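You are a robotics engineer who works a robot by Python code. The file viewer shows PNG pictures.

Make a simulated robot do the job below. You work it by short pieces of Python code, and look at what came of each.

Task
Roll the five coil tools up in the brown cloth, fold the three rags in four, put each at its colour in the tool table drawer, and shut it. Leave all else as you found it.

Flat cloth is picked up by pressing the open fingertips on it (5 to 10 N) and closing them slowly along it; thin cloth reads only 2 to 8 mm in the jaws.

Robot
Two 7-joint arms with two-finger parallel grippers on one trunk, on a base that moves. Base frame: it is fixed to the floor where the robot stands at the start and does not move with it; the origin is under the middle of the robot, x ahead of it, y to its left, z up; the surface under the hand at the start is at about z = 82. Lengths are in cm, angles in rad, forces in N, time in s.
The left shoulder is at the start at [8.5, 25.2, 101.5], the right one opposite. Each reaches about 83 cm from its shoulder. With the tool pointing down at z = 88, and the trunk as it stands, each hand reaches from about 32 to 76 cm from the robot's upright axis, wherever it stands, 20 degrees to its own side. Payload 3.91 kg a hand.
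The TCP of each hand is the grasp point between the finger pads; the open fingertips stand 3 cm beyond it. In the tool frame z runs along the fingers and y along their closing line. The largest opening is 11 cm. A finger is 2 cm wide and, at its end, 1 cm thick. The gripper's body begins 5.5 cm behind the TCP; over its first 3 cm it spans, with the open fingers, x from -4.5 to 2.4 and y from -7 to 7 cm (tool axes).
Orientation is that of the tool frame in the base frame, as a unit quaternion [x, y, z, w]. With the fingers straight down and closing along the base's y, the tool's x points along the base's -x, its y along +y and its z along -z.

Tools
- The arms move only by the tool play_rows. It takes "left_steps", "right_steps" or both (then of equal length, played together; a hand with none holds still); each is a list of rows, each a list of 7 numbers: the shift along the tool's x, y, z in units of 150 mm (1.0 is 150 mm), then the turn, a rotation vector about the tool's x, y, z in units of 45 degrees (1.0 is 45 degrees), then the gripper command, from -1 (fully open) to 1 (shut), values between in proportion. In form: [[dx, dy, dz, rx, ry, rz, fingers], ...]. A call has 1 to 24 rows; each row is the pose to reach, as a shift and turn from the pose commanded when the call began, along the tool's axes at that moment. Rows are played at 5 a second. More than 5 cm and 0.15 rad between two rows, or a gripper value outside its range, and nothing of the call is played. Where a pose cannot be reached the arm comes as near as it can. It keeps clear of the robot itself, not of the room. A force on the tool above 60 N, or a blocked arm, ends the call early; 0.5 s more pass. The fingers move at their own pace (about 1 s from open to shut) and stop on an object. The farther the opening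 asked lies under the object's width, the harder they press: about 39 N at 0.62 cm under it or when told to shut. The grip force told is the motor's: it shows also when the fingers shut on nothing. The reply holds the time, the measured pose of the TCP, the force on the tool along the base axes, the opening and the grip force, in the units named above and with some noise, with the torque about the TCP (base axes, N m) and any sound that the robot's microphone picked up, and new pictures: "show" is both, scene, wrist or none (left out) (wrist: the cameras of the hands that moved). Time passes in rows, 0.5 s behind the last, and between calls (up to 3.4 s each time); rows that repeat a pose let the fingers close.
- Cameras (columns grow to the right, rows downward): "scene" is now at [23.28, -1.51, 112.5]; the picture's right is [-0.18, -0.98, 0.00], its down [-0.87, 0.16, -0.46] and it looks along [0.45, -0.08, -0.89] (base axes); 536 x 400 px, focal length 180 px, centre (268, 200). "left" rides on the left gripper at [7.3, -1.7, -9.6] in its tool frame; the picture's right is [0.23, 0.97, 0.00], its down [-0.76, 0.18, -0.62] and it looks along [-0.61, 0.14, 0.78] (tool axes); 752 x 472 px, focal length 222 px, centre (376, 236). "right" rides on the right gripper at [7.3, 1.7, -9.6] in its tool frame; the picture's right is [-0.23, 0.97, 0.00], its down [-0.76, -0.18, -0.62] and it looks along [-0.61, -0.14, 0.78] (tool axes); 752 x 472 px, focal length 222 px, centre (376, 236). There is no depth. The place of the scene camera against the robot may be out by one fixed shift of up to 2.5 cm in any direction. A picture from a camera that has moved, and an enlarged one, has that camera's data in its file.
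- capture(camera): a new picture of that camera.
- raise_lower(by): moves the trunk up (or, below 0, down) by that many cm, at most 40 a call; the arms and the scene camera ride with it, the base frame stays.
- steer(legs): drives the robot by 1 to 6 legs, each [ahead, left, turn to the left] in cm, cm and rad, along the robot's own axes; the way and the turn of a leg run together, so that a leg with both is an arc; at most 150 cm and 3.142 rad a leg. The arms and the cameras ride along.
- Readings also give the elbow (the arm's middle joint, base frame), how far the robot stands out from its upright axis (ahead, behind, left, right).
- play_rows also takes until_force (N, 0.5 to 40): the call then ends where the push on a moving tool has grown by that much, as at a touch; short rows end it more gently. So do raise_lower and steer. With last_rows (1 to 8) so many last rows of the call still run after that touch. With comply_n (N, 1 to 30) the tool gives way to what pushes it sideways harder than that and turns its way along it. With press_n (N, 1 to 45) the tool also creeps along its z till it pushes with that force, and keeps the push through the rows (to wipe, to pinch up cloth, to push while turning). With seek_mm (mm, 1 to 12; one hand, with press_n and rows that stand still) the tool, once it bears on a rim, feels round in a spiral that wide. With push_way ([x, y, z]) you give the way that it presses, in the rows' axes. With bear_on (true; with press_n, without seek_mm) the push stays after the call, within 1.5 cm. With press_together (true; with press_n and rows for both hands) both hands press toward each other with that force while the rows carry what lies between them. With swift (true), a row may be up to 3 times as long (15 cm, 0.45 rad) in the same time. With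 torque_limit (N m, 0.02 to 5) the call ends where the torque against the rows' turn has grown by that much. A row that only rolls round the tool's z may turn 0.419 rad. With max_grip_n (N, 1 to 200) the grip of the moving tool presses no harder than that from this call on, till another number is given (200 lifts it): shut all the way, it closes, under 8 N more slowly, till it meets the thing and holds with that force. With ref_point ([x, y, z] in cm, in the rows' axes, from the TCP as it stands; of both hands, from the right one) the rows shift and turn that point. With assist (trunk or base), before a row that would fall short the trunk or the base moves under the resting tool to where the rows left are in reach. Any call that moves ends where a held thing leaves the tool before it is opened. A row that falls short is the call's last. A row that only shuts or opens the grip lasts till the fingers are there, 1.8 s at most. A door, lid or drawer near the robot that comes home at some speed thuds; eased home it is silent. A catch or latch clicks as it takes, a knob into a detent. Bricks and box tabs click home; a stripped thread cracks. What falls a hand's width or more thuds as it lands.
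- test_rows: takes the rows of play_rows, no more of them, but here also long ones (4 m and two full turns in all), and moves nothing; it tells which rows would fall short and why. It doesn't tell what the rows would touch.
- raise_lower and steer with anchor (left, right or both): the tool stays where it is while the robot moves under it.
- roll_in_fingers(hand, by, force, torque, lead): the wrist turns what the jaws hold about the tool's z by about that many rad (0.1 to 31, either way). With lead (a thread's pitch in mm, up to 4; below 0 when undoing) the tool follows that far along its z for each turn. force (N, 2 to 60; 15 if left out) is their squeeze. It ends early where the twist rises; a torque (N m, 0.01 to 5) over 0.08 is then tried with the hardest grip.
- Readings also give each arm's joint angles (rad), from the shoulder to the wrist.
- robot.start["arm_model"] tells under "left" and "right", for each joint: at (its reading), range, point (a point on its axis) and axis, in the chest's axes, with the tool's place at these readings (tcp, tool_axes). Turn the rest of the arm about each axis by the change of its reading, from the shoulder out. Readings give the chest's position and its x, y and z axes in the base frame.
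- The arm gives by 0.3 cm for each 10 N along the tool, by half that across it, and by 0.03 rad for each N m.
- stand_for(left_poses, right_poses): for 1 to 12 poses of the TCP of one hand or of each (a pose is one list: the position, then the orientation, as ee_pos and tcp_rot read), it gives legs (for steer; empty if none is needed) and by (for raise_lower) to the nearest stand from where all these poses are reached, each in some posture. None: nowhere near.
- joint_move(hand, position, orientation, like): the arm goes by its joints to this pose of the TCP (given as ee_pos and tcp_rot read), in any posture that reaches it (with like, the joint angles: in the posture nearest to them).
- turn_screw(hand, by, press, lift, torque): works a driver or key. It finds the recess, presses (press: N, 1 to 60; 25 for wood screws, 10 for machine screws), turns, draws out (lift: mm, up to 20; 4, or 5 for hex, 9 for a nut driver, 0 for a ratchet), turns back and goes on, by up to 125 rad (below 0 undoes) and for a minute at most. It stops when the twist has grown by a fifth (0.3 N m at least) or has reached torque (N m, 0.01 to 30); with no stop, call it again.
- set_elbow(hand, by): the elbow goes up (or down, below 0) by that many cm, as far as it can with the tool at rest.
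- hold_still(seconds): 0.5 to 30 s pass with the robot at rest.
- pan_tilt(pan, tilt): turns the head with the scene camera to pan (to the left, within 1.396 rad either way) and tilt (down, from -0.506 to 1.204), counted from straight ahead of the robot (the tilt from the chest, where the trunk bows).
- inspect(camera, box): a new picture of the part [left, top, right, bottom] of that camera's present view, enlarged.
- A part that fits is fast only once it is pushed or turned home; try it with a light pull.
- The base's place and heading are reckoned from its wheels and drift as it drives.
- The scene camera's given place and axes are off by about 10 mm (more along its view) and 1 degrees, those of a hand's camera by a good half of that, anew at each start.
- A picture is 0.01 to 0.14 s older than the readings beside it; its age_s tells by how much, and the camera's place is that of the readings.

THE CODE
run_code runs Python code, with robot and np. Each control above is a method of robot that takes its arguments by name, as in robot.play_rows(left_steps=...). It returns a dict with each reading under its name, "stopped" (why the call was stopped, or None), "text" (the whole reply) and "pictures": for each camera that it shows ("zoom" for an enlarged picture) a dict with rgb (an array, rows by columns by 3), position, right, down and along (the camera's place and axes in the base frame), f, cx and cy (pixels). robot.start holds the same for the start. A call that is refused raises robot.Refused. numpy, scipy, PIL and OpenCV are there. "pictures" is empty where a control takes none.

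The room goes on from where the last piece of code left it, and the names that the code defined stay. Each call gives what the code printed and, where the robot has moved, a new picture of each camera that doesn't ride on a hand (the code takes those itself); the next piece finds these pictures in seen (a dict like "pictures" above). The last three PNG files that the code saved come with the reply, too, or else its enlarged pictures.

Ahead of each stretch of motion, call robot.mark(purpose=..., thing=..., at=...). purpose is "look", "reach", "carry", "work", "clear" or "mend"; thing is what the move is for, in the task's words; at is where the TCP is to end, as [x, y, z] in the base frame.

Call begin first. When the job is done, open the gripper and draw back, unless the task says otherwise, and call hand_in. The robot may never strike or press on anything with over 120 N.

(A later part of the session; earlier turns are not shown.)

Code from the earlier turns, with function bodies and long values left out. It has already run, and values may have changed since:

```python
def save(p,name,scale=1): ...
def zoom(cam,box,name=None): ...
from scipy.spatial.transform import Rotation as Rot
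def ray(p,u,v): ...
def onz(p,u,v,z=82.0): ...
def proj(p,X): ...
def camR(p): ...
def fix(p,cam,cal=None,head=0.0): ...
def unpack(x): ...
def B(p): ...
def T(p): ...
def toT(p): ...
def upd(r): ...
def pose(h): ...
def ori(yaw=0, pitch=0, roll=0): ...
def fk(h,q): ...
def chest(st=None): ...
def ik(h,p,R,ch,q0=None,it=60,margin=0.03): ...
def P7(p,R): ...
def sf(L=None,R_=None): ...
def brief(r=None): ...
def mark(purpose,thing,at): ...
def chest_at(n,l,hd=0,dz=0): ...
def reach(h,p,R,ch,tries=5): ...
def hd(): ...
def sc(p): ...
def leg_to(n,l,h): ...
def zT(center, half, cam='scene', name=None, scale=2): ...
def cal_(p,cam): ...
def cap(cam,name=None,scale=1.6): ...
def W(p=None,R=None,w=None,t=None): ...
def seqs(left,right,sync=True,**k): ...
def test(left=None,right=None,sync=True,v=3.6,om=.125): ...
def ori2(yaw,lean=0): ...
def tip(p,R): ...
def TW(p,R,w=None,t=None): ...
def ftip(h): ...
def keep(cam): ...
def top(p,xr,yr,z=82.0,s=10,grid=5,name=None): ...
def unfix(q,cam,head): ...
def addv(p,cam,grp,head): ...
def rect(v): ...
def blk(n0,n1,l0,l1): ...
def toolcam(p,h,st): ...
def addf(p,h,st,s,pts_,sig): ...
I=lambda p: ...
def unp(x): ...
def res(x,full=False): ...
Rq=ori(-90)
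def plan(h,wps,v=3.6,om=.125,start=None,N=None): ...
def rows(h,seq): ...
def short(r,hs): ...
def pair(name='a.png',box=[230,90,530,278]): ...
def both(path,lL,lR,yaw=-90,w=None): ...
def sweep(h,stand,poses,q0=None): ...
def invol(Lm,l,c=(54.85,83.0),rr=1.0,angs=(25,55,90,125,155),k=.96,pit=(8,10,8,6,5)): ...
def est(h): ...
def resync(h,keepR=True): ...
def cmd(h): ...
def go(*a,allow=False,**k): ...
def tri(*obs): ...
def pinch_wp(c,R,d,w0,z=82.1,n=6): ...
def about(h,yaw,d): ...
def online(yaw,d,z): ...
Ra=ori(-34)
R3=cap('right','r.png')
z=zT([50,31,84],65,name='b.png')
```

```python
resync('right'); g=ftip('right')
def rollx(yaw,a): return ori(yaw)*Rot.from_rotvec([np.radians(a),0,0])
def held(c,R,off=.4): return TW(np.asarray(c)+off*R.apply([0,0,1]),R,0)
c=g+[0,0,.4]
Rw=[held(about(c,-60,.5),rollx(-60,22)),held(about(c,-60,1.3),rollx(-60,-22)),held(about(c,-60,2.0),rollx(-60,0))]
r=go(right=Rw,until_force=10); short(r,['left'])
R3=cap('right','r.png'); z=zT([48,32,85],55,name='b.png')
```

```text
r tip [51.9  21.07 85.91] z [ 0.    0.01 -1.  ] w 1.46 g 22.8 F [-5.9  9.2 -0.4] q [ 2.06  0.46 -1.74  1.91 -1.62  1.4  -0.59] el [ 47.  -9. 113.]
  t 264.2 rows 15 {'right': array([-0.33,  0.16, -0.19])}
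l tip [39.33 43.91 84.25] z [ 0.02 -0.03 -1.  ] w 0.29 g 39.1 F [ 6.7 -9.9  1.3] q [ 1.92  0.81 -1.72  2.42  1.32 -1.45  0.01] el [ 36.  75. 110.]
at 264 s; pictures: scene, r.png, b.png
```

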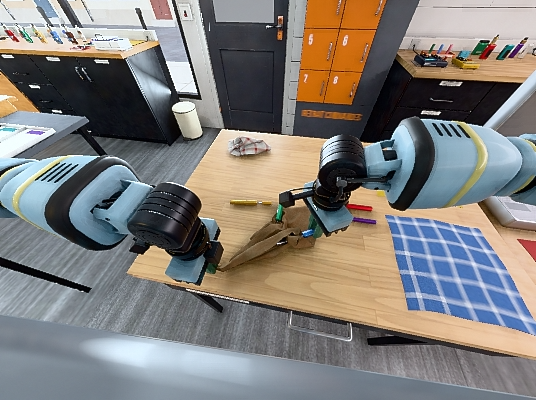

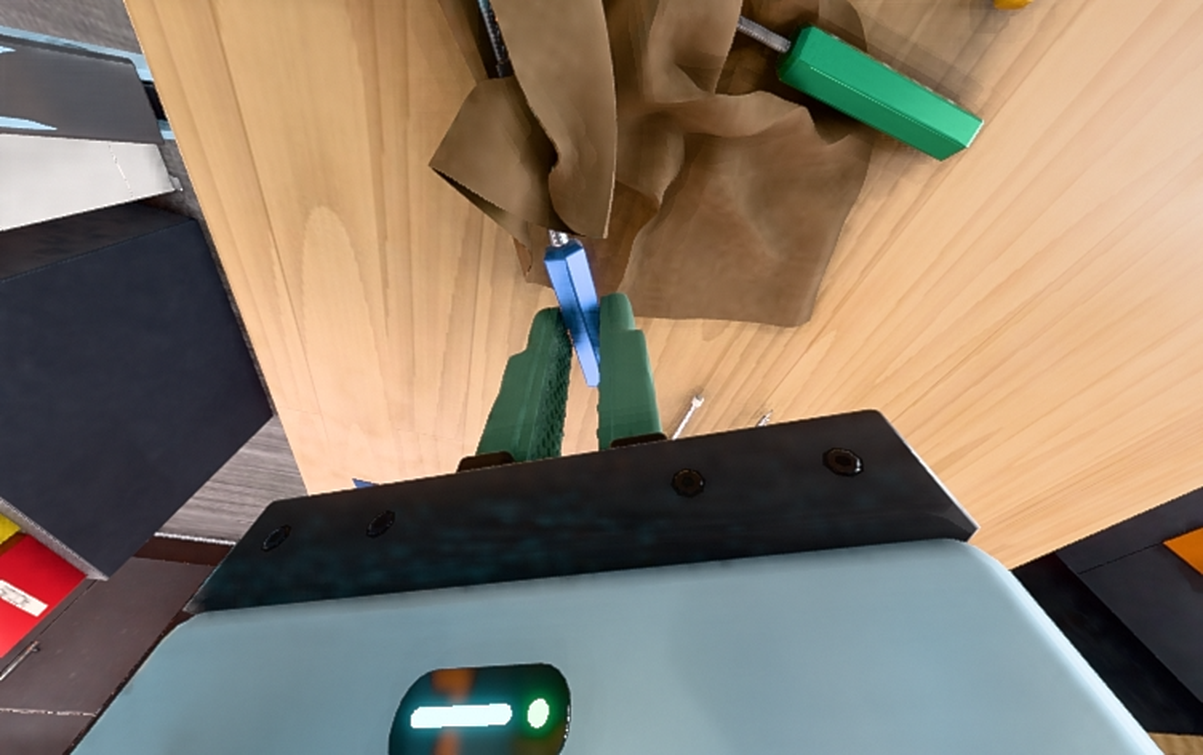

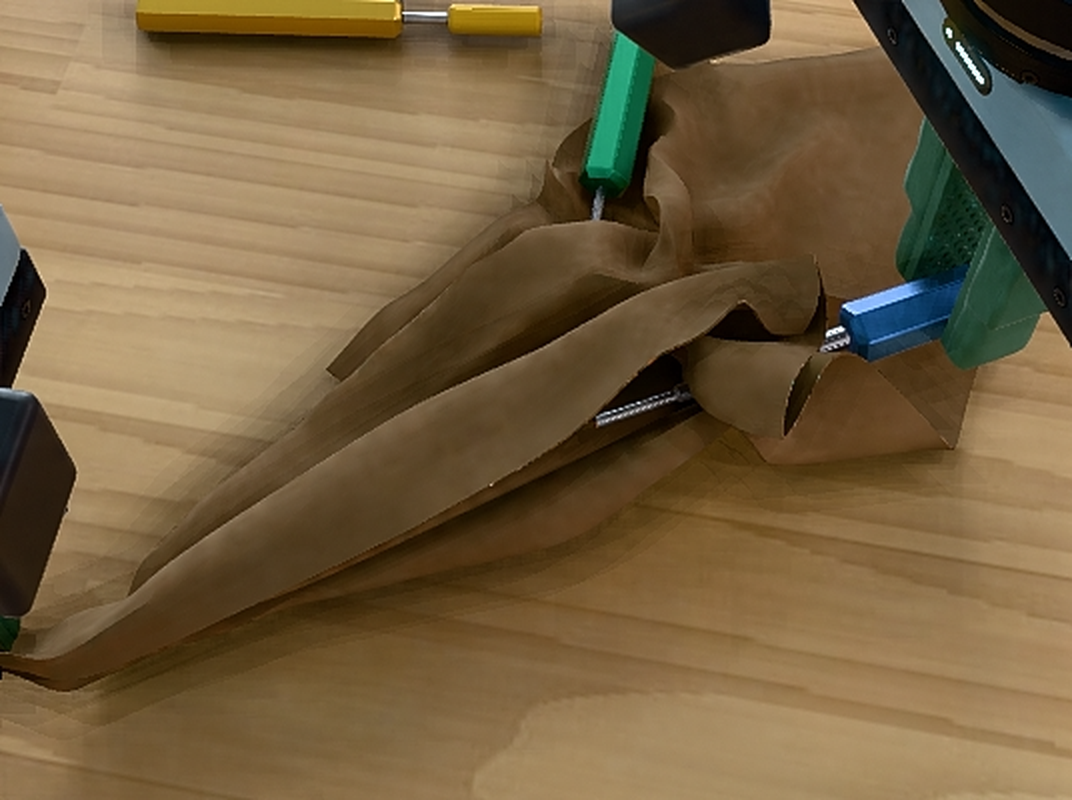

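```python
resync('right'); g=cmd('right')[0]-[0,0,3]
r=go(right=[TW(about(g,-60,7.5),ori(-60),0,t=14)],until_force=7); short(r,['left'])
R3=cap('right','r.png'); z=zT([48,30,85],60,name='b.png')
```

```text
STOPPED: stopped in row 9 (right hand): the force on the tool changed by as much as was asked; the commanded pose now lies on the row's line, as far along as the tool got
r tip [53.58 18.04 86.04] z [ 0.    0.01 -1.  ] w 1.46 g 23.2 F [-4.7  7.3 -0.5] q [ 2.06  0.55 -1.75  1.91 -1.61  1.39 -0.68] el [ 46. -12. 114.]
  t 267.0 rows 14 {'right': array([-2.16,  3.57,  0.12])}
STOPPED: stopped in row 9 (right hand): the force on the tool changed by as much as was asked; the commanded pose now lies on the row's line, as far along as the tool got
l tip [39.35 43.55 84.34] z [ 0.03 -0.05 -1.  ] w 0.29 g 39.2 F [ 5.3 -8.7  0. ] q [ 1.92  0.81 -1.71  2.42  1.31 -1.44  0.01] el [ 36.  75. 109.]
at 267 s; pictures: scene, r.png, b.png
```

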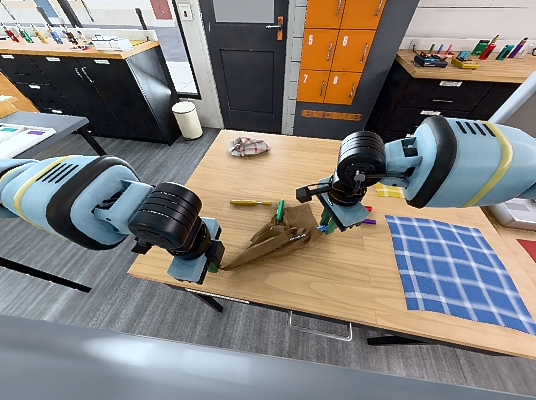

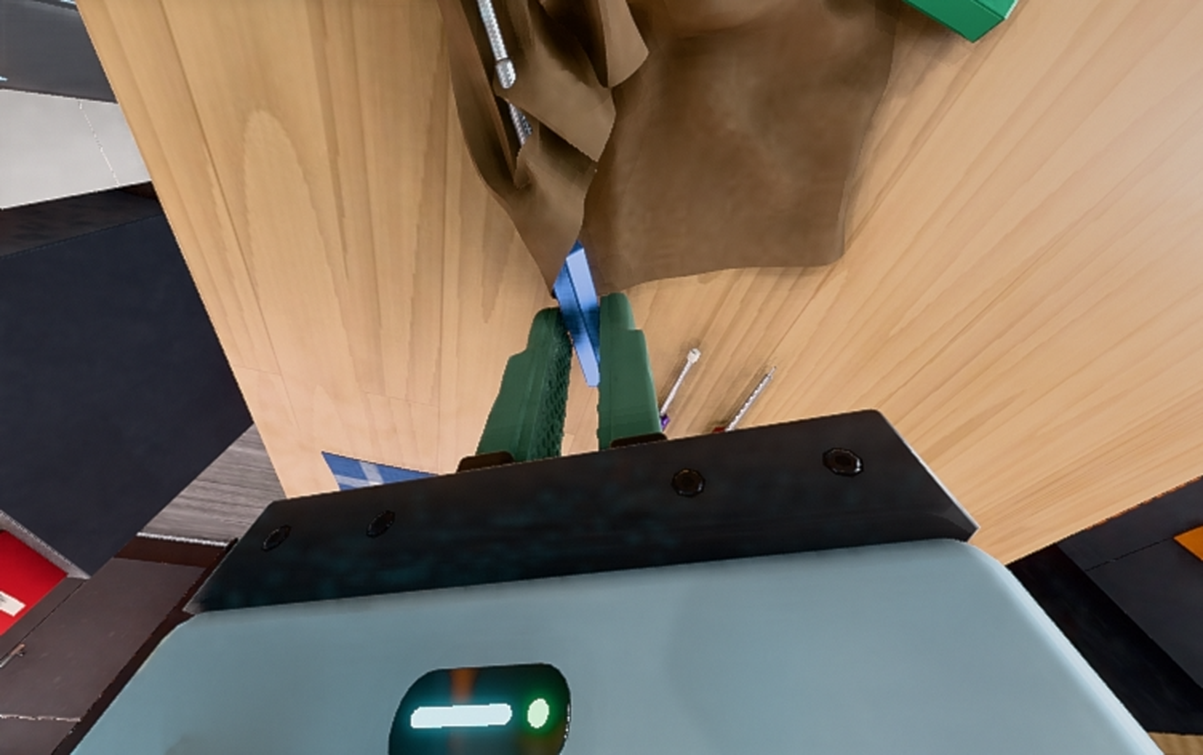

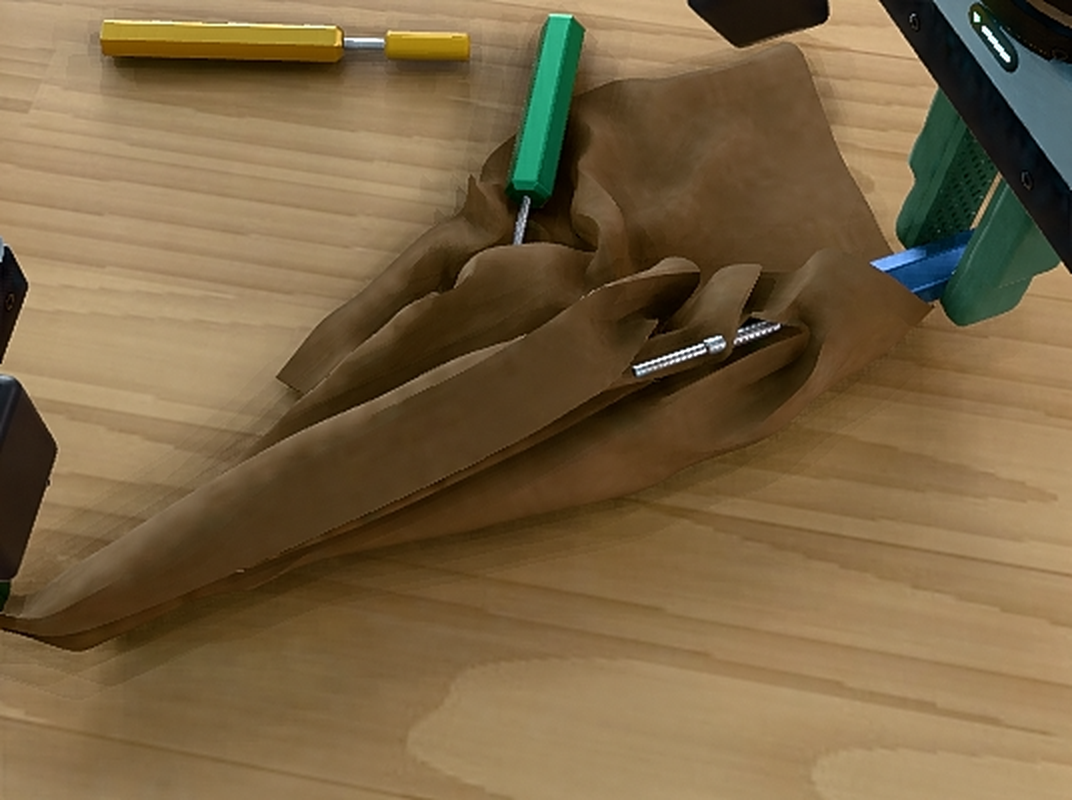

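```python
resync('right'); g=cmd('right')[0]-[0,0,3]
r=go(right=[TW(about(g,-60,7),ori(-60),0,t=14)],until_force=12); short(r,['left'])
R3=cap('right','r.png'); z=zT([50,28,85],70,name='b.png')
```

```text
STOPPED: stopped in row 6 (right hand): the force on the tool changed by as much as was asked; the commanded pose now lies on the row's line, as far along as the tool got
r tip [54.29 17.16 86.11] z [-0.01  0.02 -1.  ] w 1.46 g 22.7 F [-3.5  6.7 -0.8] q [ 2.05  0.58 -1.74  1.89 -1.6   1.39 -0.74] el [ 46. -13. 113.]
  t 269.0 rows 14 {'right': array([-2.82,  5.26,  0.05])}
STOPPED: stopped in row 6 (right hand): the force on the tool changed by as much as was asked; the commanded pose now lies on the row's line, as far along as the tool got
l tip [39.92 42.98 84.52] z [ 0.05 -0.07 -1.  ] w 0.29 g 38.8 F [ 4.4 -6.9  0.5] q [ 1.91  0.81 -1.7   2.42  1.29 -1.42  0.02] el [ 36.  75. 109.]
at 269 s; pictures: scene, r.png, b.png
```

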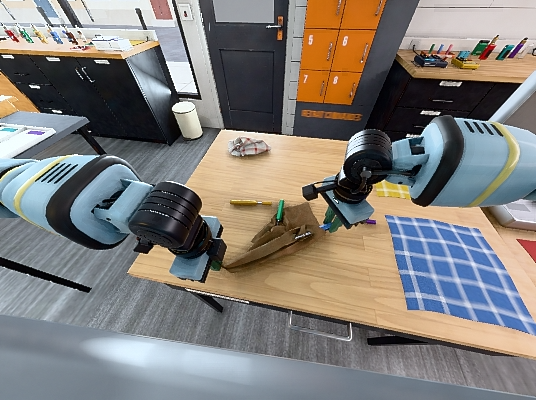

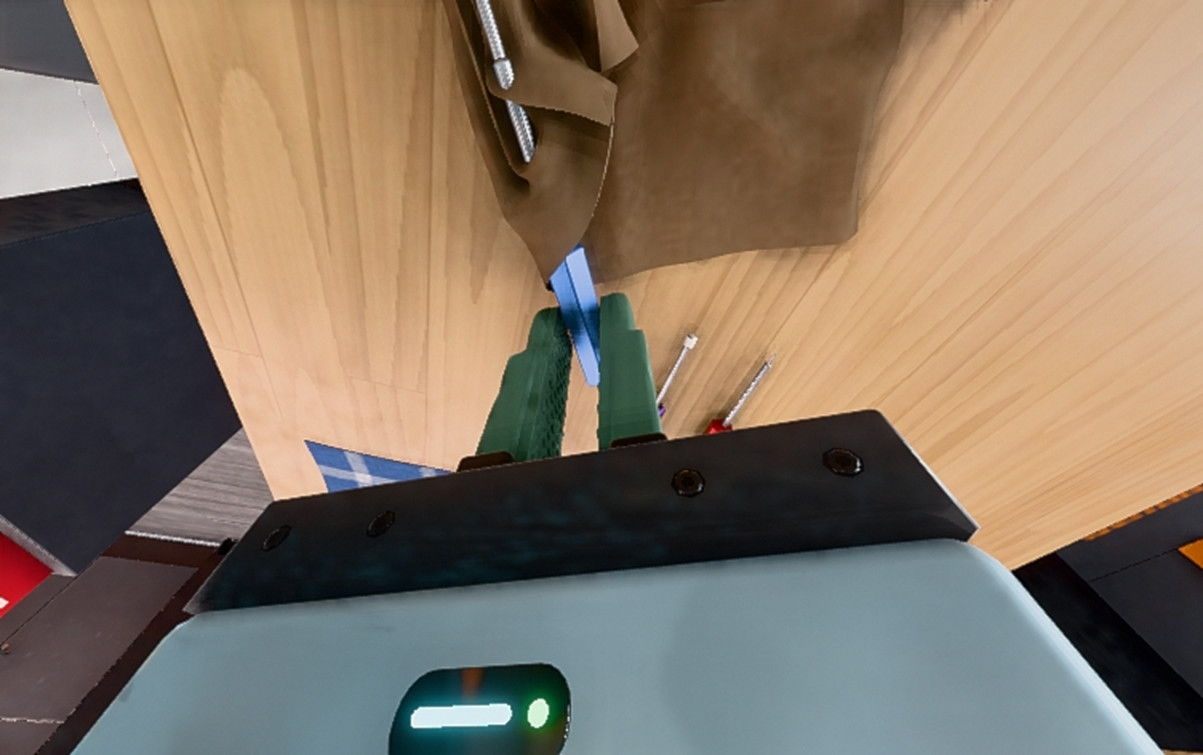

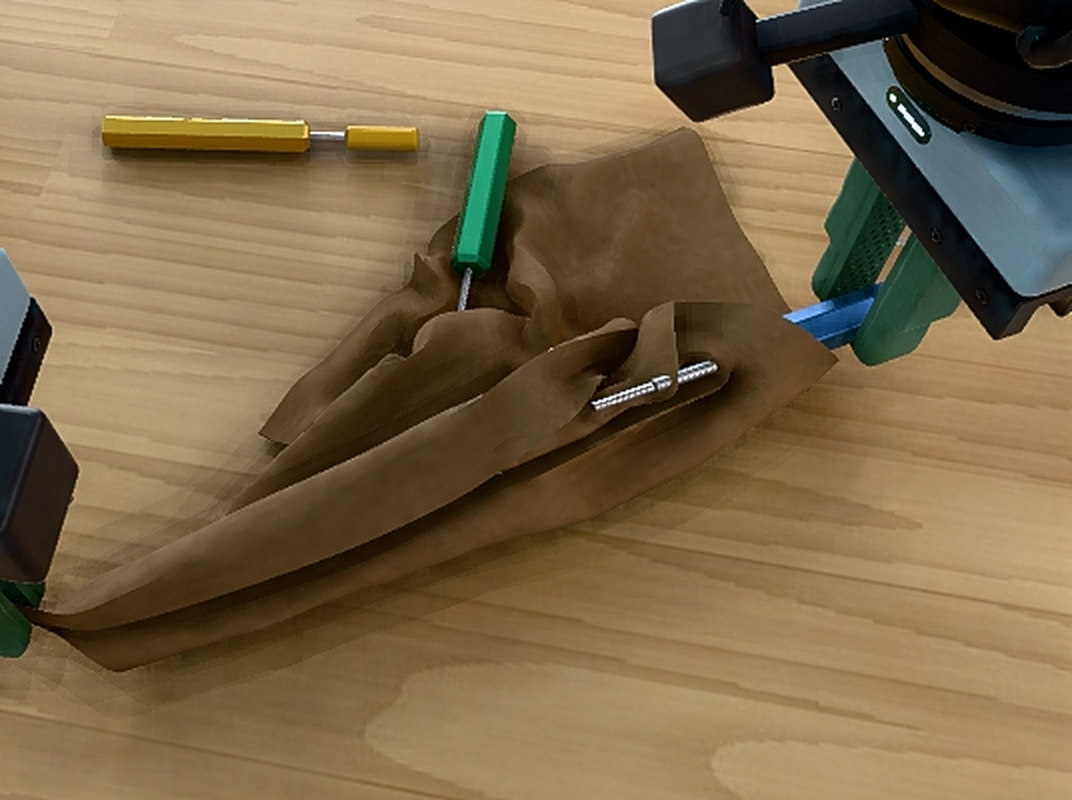

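```python
p=zoom('right',[255,0,405,94]); save(p,'a.png',1.4); p=zoom('right',[270,50,410,138]); save(p,'c.png',1.4); z=zT([50,24,86],45,name='b.png')
```

```text
at 269 s; pictures: a.png, c.png, b.png
```

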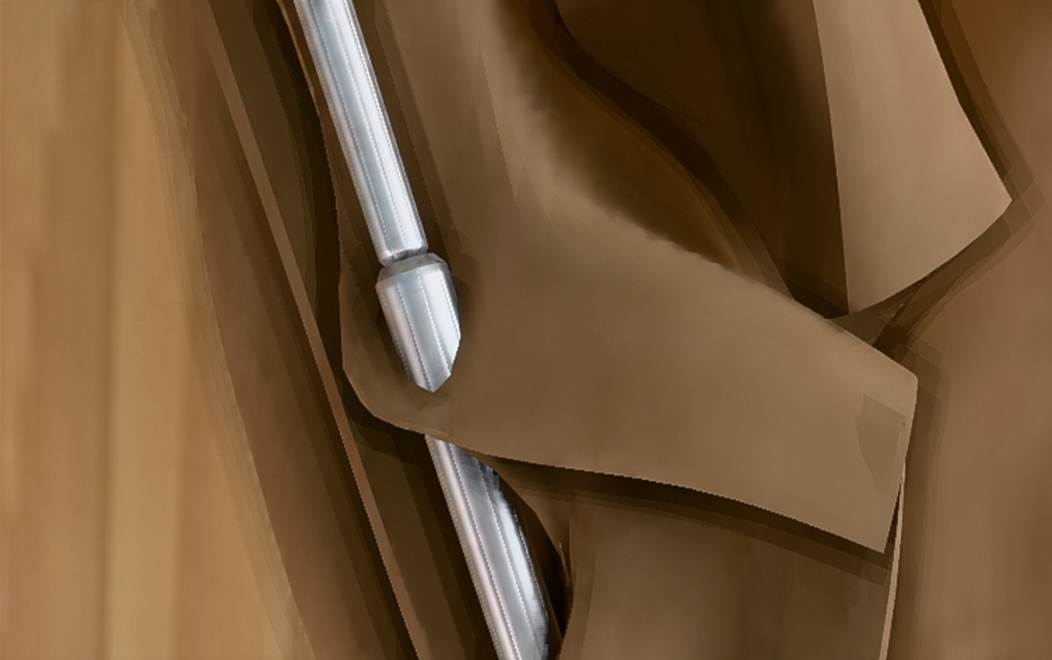

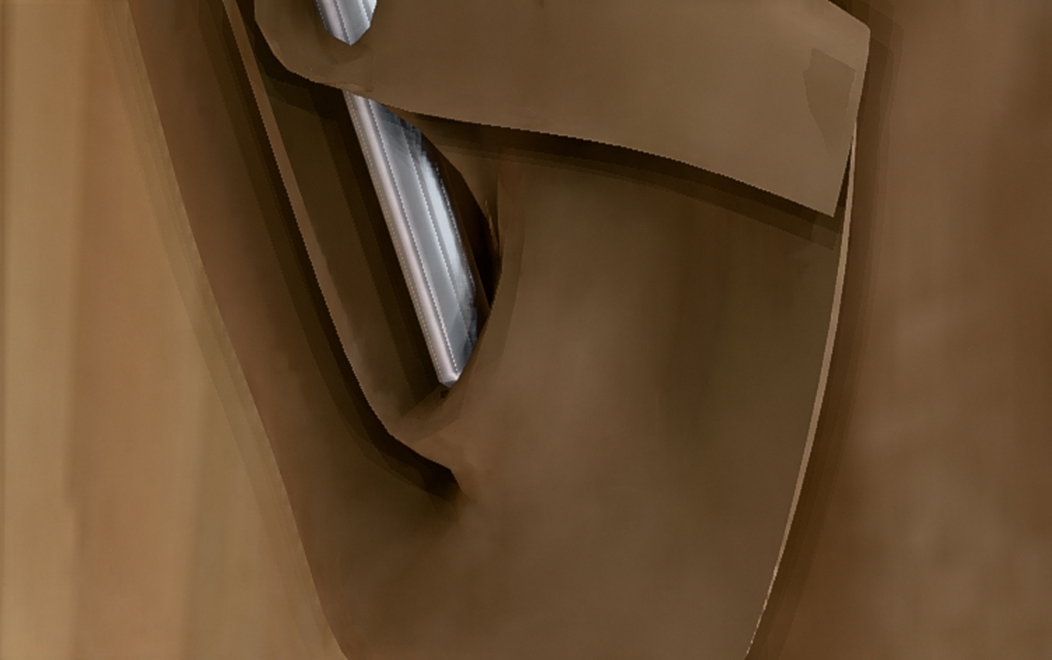

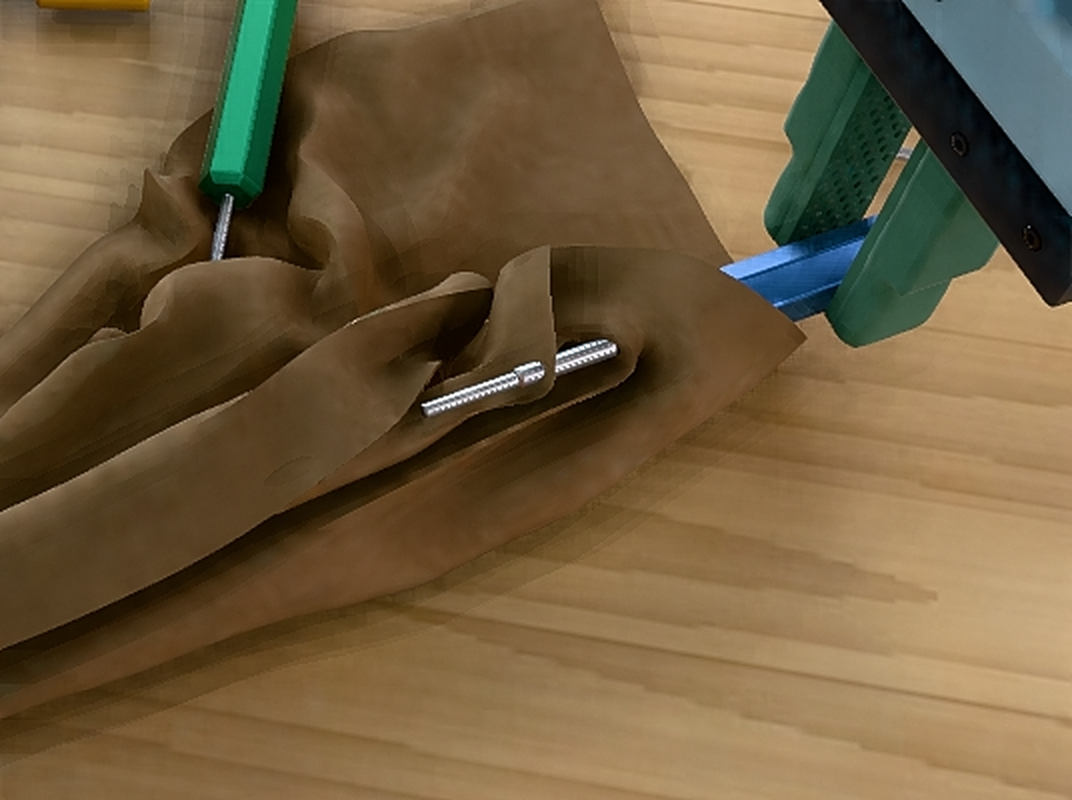

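```python
resync('right'); g=cmd('right')[0]-[0,0,3]; hook=about(g,-60,-6.8)+[0,0,.4]
def rock(adv,yaw,roll=0,pit=0):
    R=ori(yaw)*Rot.from_rotvec([0,np.radians(pit),0])*Rot.from_rotvec([np.radians(roll),0,0])
    return held(about(hook,-60,adv)-6.8*R.apply([1,0,0]),R)
Rw=[rock(0.0,-85,10),rock(0.6,-35,-10),rock(1.4,-80,10),rock(2.2,-50,0)]
r=go(right=Rw,until_force=12); short(r,['left'])
p=zoom('right',[230,0,450,138]); save(p,'a.png',1.4); z=zT([50,26,86],55,name='b.png')
```

```text
r tip [56.04 16.37 86.08] z [-0.01  0.01 -1.  ] w 1.46 g 22.5 F [-11.2  16.   -0.5] q [ 2.04  0.57 -1.73  1.82 -1.6   1.4  -0.97] el [ 45. -13. 113.]
  t 277.0 rows 28 {'right': array([-0.37,  0.57, -0.06])}
l tip [40.25 42.75 84.55] z [ 0.06 -0.08 -0.99] w 0.32 g 39.0 F [ 10.4 -16.6   1.3] q [ 1.91  0.81 -1.7   2.41  1.28 -1.41  0.02] el [ 36.  75. 109.]
at 277 s; pictures: scene, a.png, b.png
```

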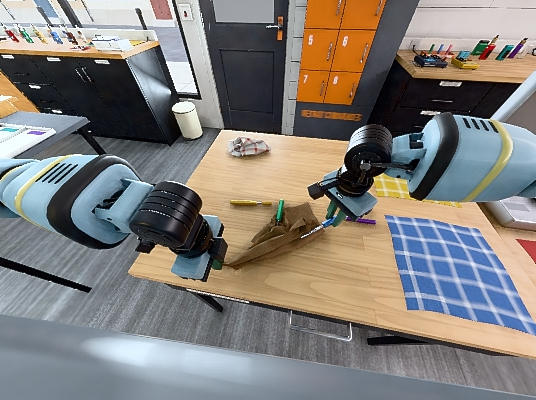

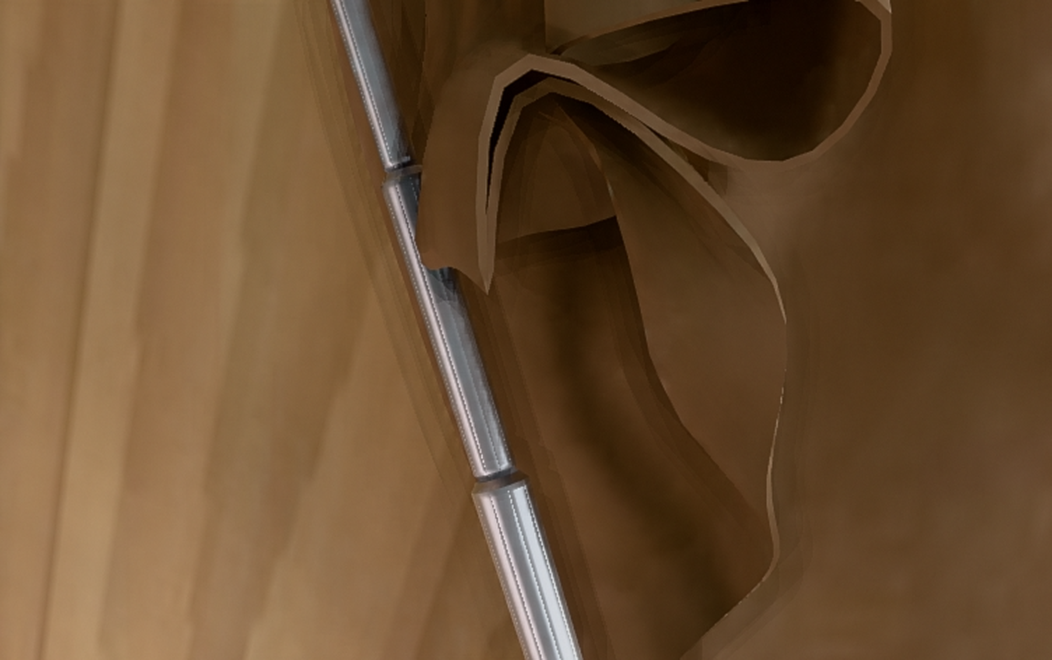

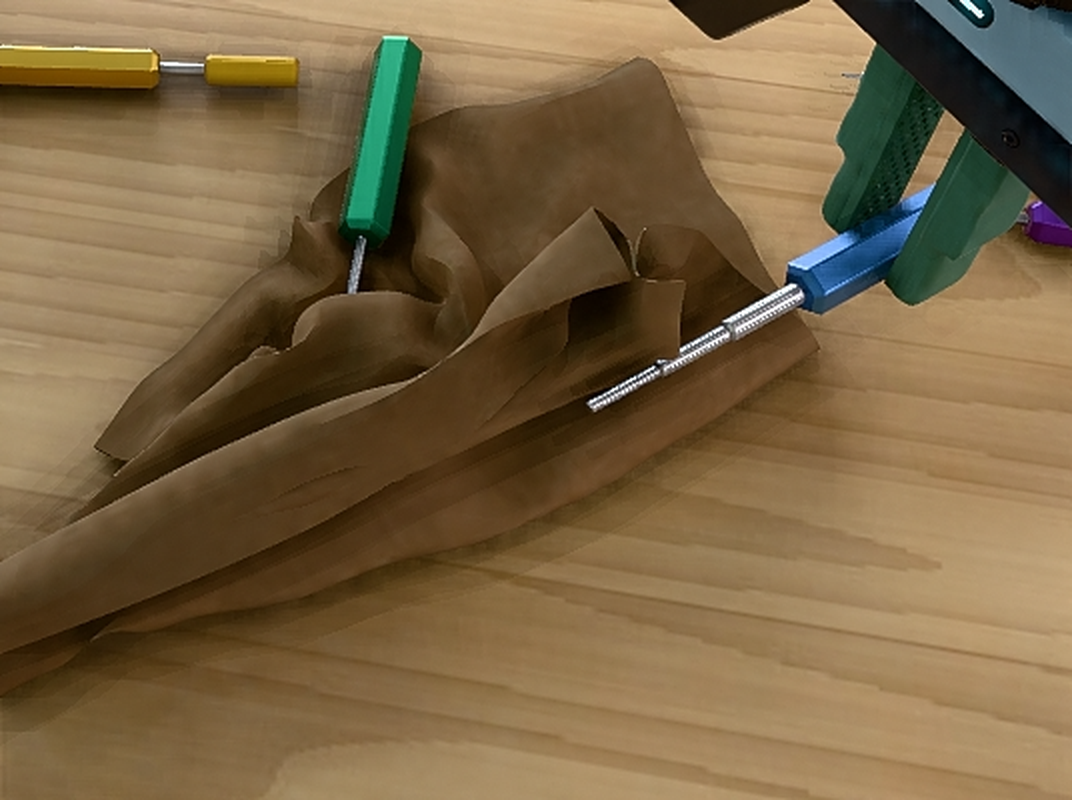

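```python
resync('right'); g=cmd('right')[0]-[0,0,3]; hook=about(g,-50,-6.8)+[0,0,.4]
Rw=[rock(-0.9,-42),rock(-0.9,-8),rock(-0.2,0,15)]
r=go(right=Rw,allow=True); short(r,['left'])
p=zoom('right',[230,0,450,138]); save(p,'a.png',1.4); z=zT([52,26,86],55,name='b.png')
```

```text
r tip [58.82 20.84 86.13] z [ 0.   -0.27 -0.96] w 1.46 g 22.6 F [ 0.1  0.7 -0.3] q [ 2.09  0.23 -1.81  1.51 -1.58  1.61 -1.81] el [ 48.  -1. 114.]
  t 279.7 rows 9 {'right': array([ 0.24, -0.5 ,  0.01])}
l tip [39.84 43.2  84.48] z [ 0.04 -0.06 -1.  ] w 0.28 g 39.7 F [-0.4  0.1  0.5] q [ 1.91  0.81 -1.7   2.42  1.3  -1.43  0.01] el [ 35.  75. 110.]
at 280 s; pictures: scene, a.png, b.png
```

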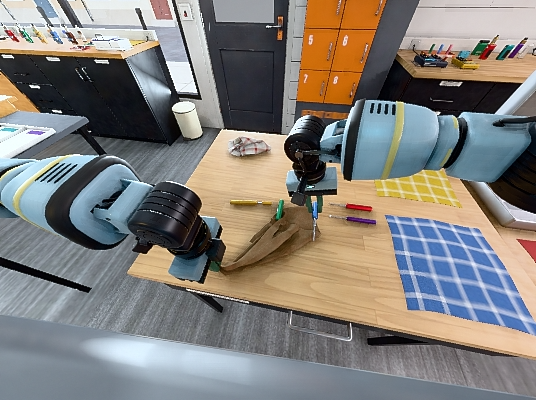

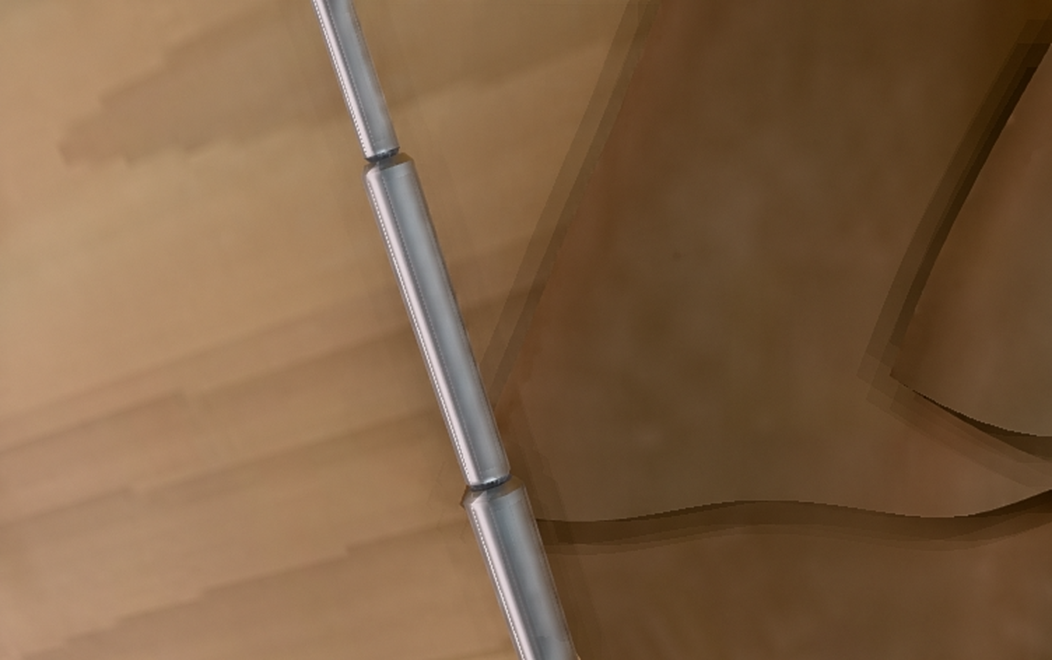

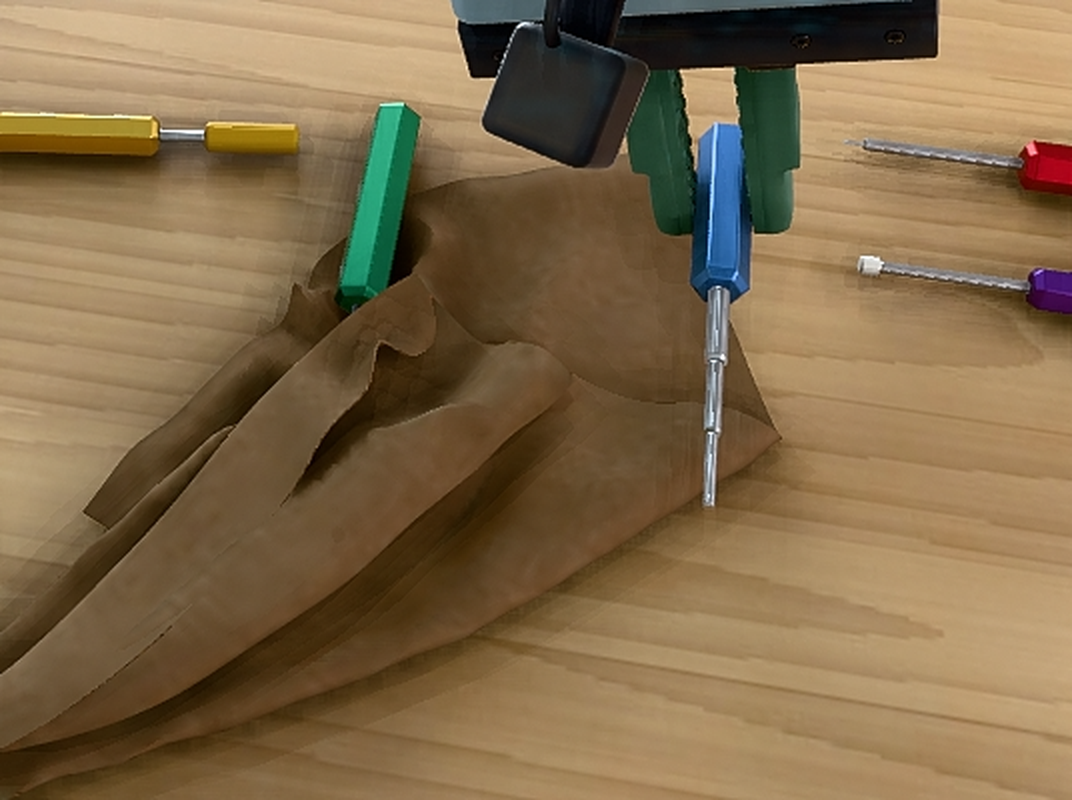

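```python
z=zT([55,33,82],60); top(z,(40,68),(20,50),z=82.9,s=34,grid=2,name='a.png')
mark('mend','blue coil tool',tip([55,6.5,82.3],Rq))
r=go(right=[TW([55.5,8.5,85.5],ori(-86),0),TW([55,6.5,82.35],Rq,0,t=3),W(w=2.8,t=2)])
```

```text
r tip [54.99  5.77 82.26] z [ 0.01 -0.01 -1.  ] w 2.74 g 0.0 F [ 0.1 -0.9  0.1] q [ 2.01  0.85 -1.81  1.95 -1.71  1.34 -0.39] el [ 41. -20. 112.]
  t 284.1 rows 19 {'right': array([-0.05, -0.71, -0.09])}
at 284 s; pictures: scene, a.png
```

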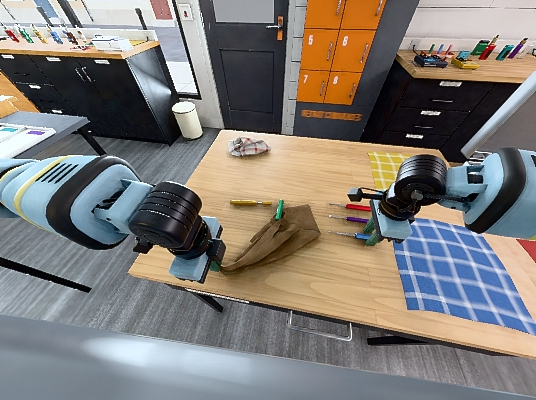

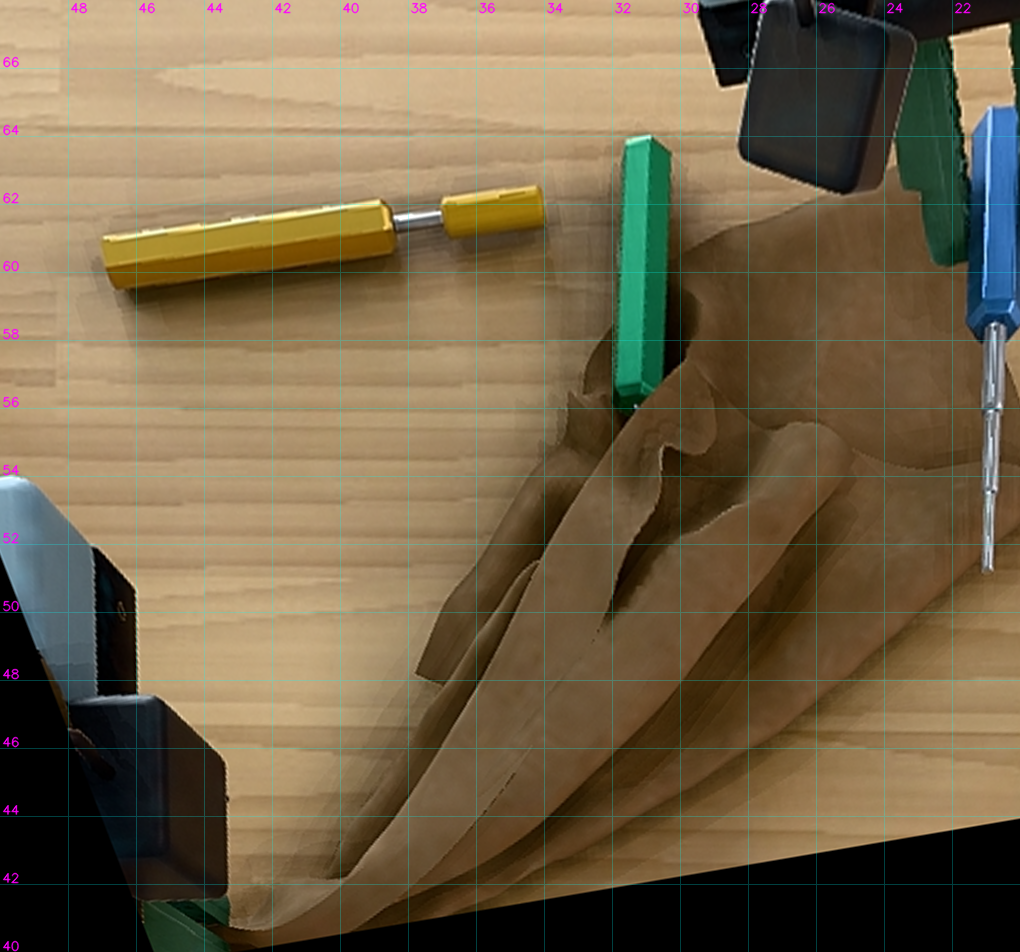

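```python
resync('right'); Ra=ori(-2.5)
mark('mend','green coil tool',tip([60,30.8,82.35],Ra))
r=go(right=[TW([55,7,86.3],ori(-86),2.6,t=2),TW([60,29.5,87.5],ori(-7),2.8),TW([60,30.75,84.6],Ra,2.8,t=2)])
R3=cap('right'); top(R3,(50,68),(22,40),z=82.85,s=36,grid=1,name='a.png')
```

```text
r tip [60.46 30.85 84.66] z [ 0.01 -0.01 -1.  ] w 2.74 g 0.2 F [-0.3  0.1  0.4] q [ 2.01  0.1  -1.73  1.32 -1.57  1.41 -1.82] el [ 49.   3. 112.]
  t 287.7 rows 16 {'right': array([0.45, 0.12, 0.06])}
at 288 s; pictures: scene, a.png
```

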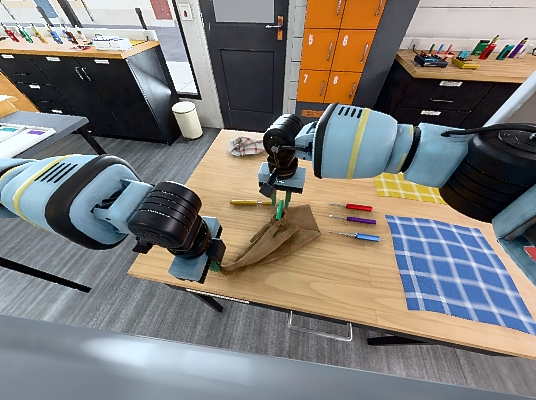

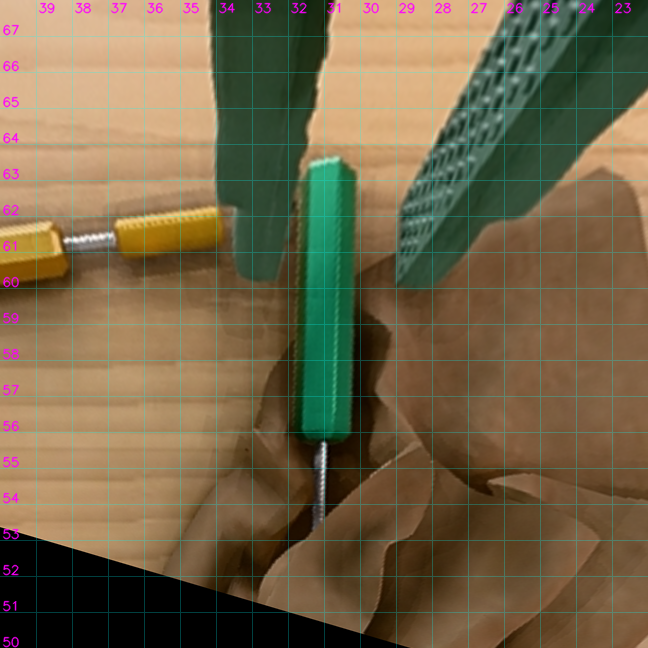

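```python
resync('right')
r=go(right=[TW([61.5,30.85,83.0],Ra,2.6,t=2),TW([61.5,30.85,82.3],Ra,2.3,t=1.5),W(w=0,t=3)],max_grip_n=30)
anchor=np.array([39.6,43.3,0])
r=go(right=[TW([62.3,29.3,85],ori(-20),0,t=3),TW(online(-38,36,86.5),ori(-38),0,t=7)],until_force=8)
R3=cap('right','r.png'); z=zT([55,30,84],65,name='b.png')
```

```text
r tip [61.3  30.82 82.12] z [ 0.   -0.01 -1.  ] w 1.46 g 27.8 F [-1.6  0.1 -0.3] q [ 1.97  0.08 -1.74  1.24 -1.59  1.38 -1.87] el [ 48.   4. 110.]
  t 289.5 rows 7 {'right': array([-0.21, -0.01, -0.18])}
r tip [67.84 21.21 86.45] z [ 0.   -0.01 -1.  ] w 1.46 g 27.9 F [-1.4  0.8 -0.2] q [ 2.04  0.26 -1.72  1.18 -1.53  1.44 -1.49] el [ 49.  -2. 113.]
  t 295.3 rows 10 {'right': array([-0.14,  0.1 , -0.05])}
at 296 s; pictures: scene, r.png, b.png
```

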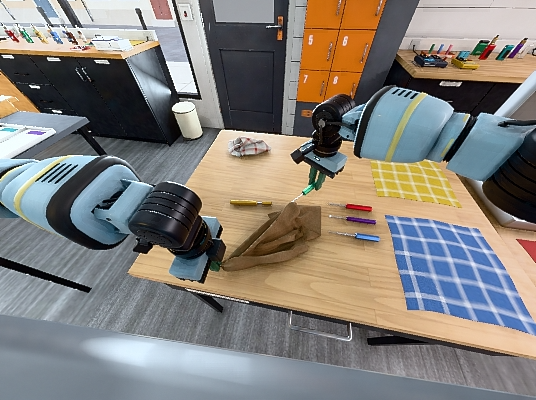

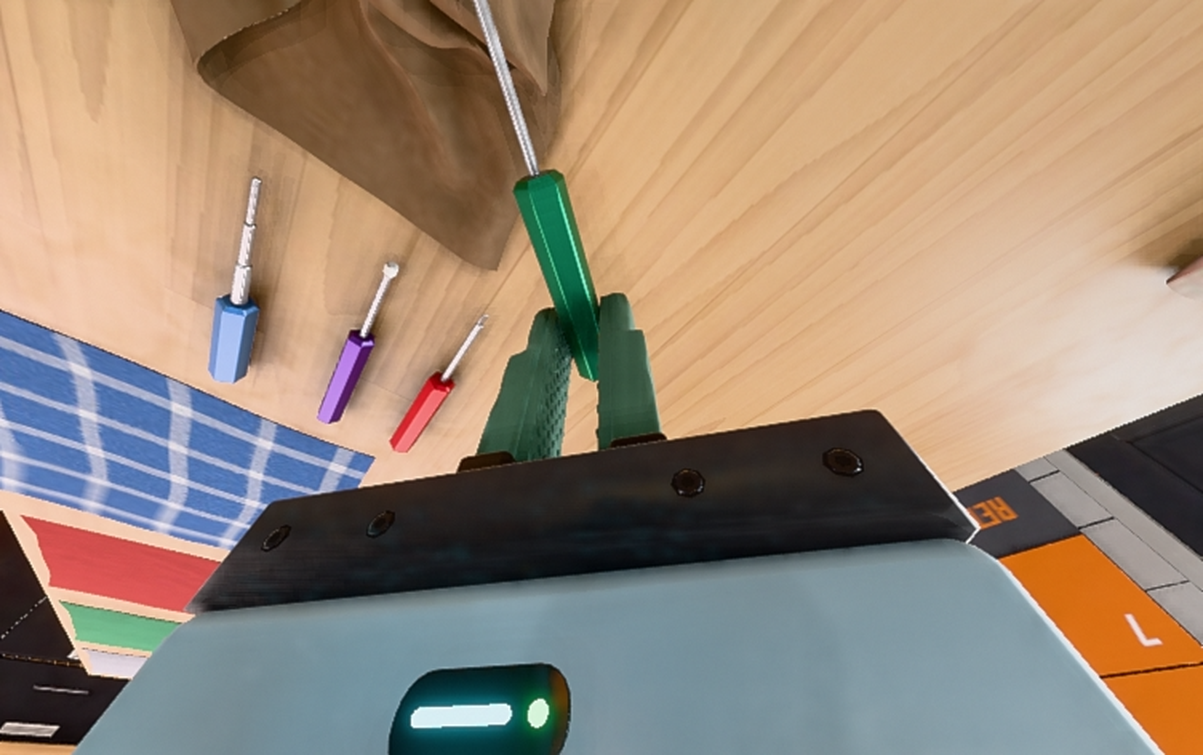

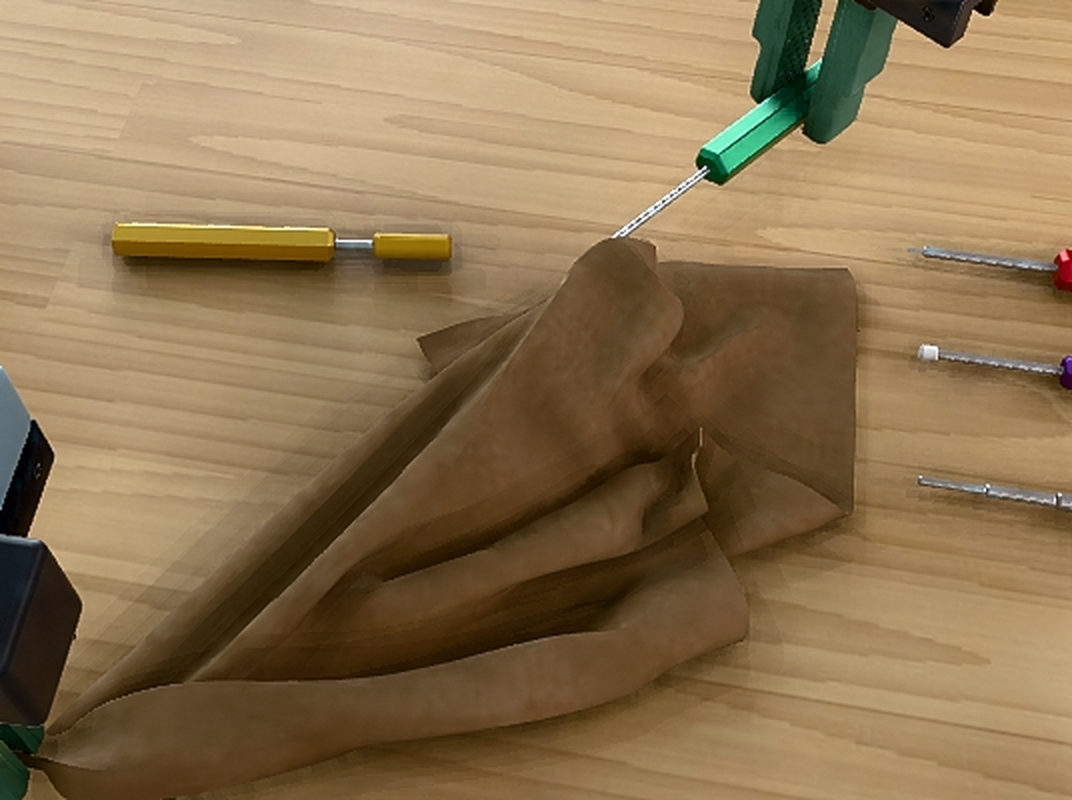

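```python
p=cap('scene','s.png'); pr=cap('right','r.png'); pl=cap('left','l.png')
print(pose('left'),pose('right'))
```

```text
(array([39.65, 43.44, 87.5 ]), Rotation.from_matrix(array([[-0.01,  1.  ,  0.04],
                            [ 1.  ,  0.01, -0.06],
                            [-0.06,  0.04, -1.  ]]))) (array([67.83, 21.23, 89.45]), Rotation.from_matrix(array([[-0.79,  0.62,  0.  ],
                            [ 0.62,  0.79, -0.01],
                            [-0.01, -0.  , -1.  ]])))
at 296 s; pictures: s.png, r.png, l.png
```

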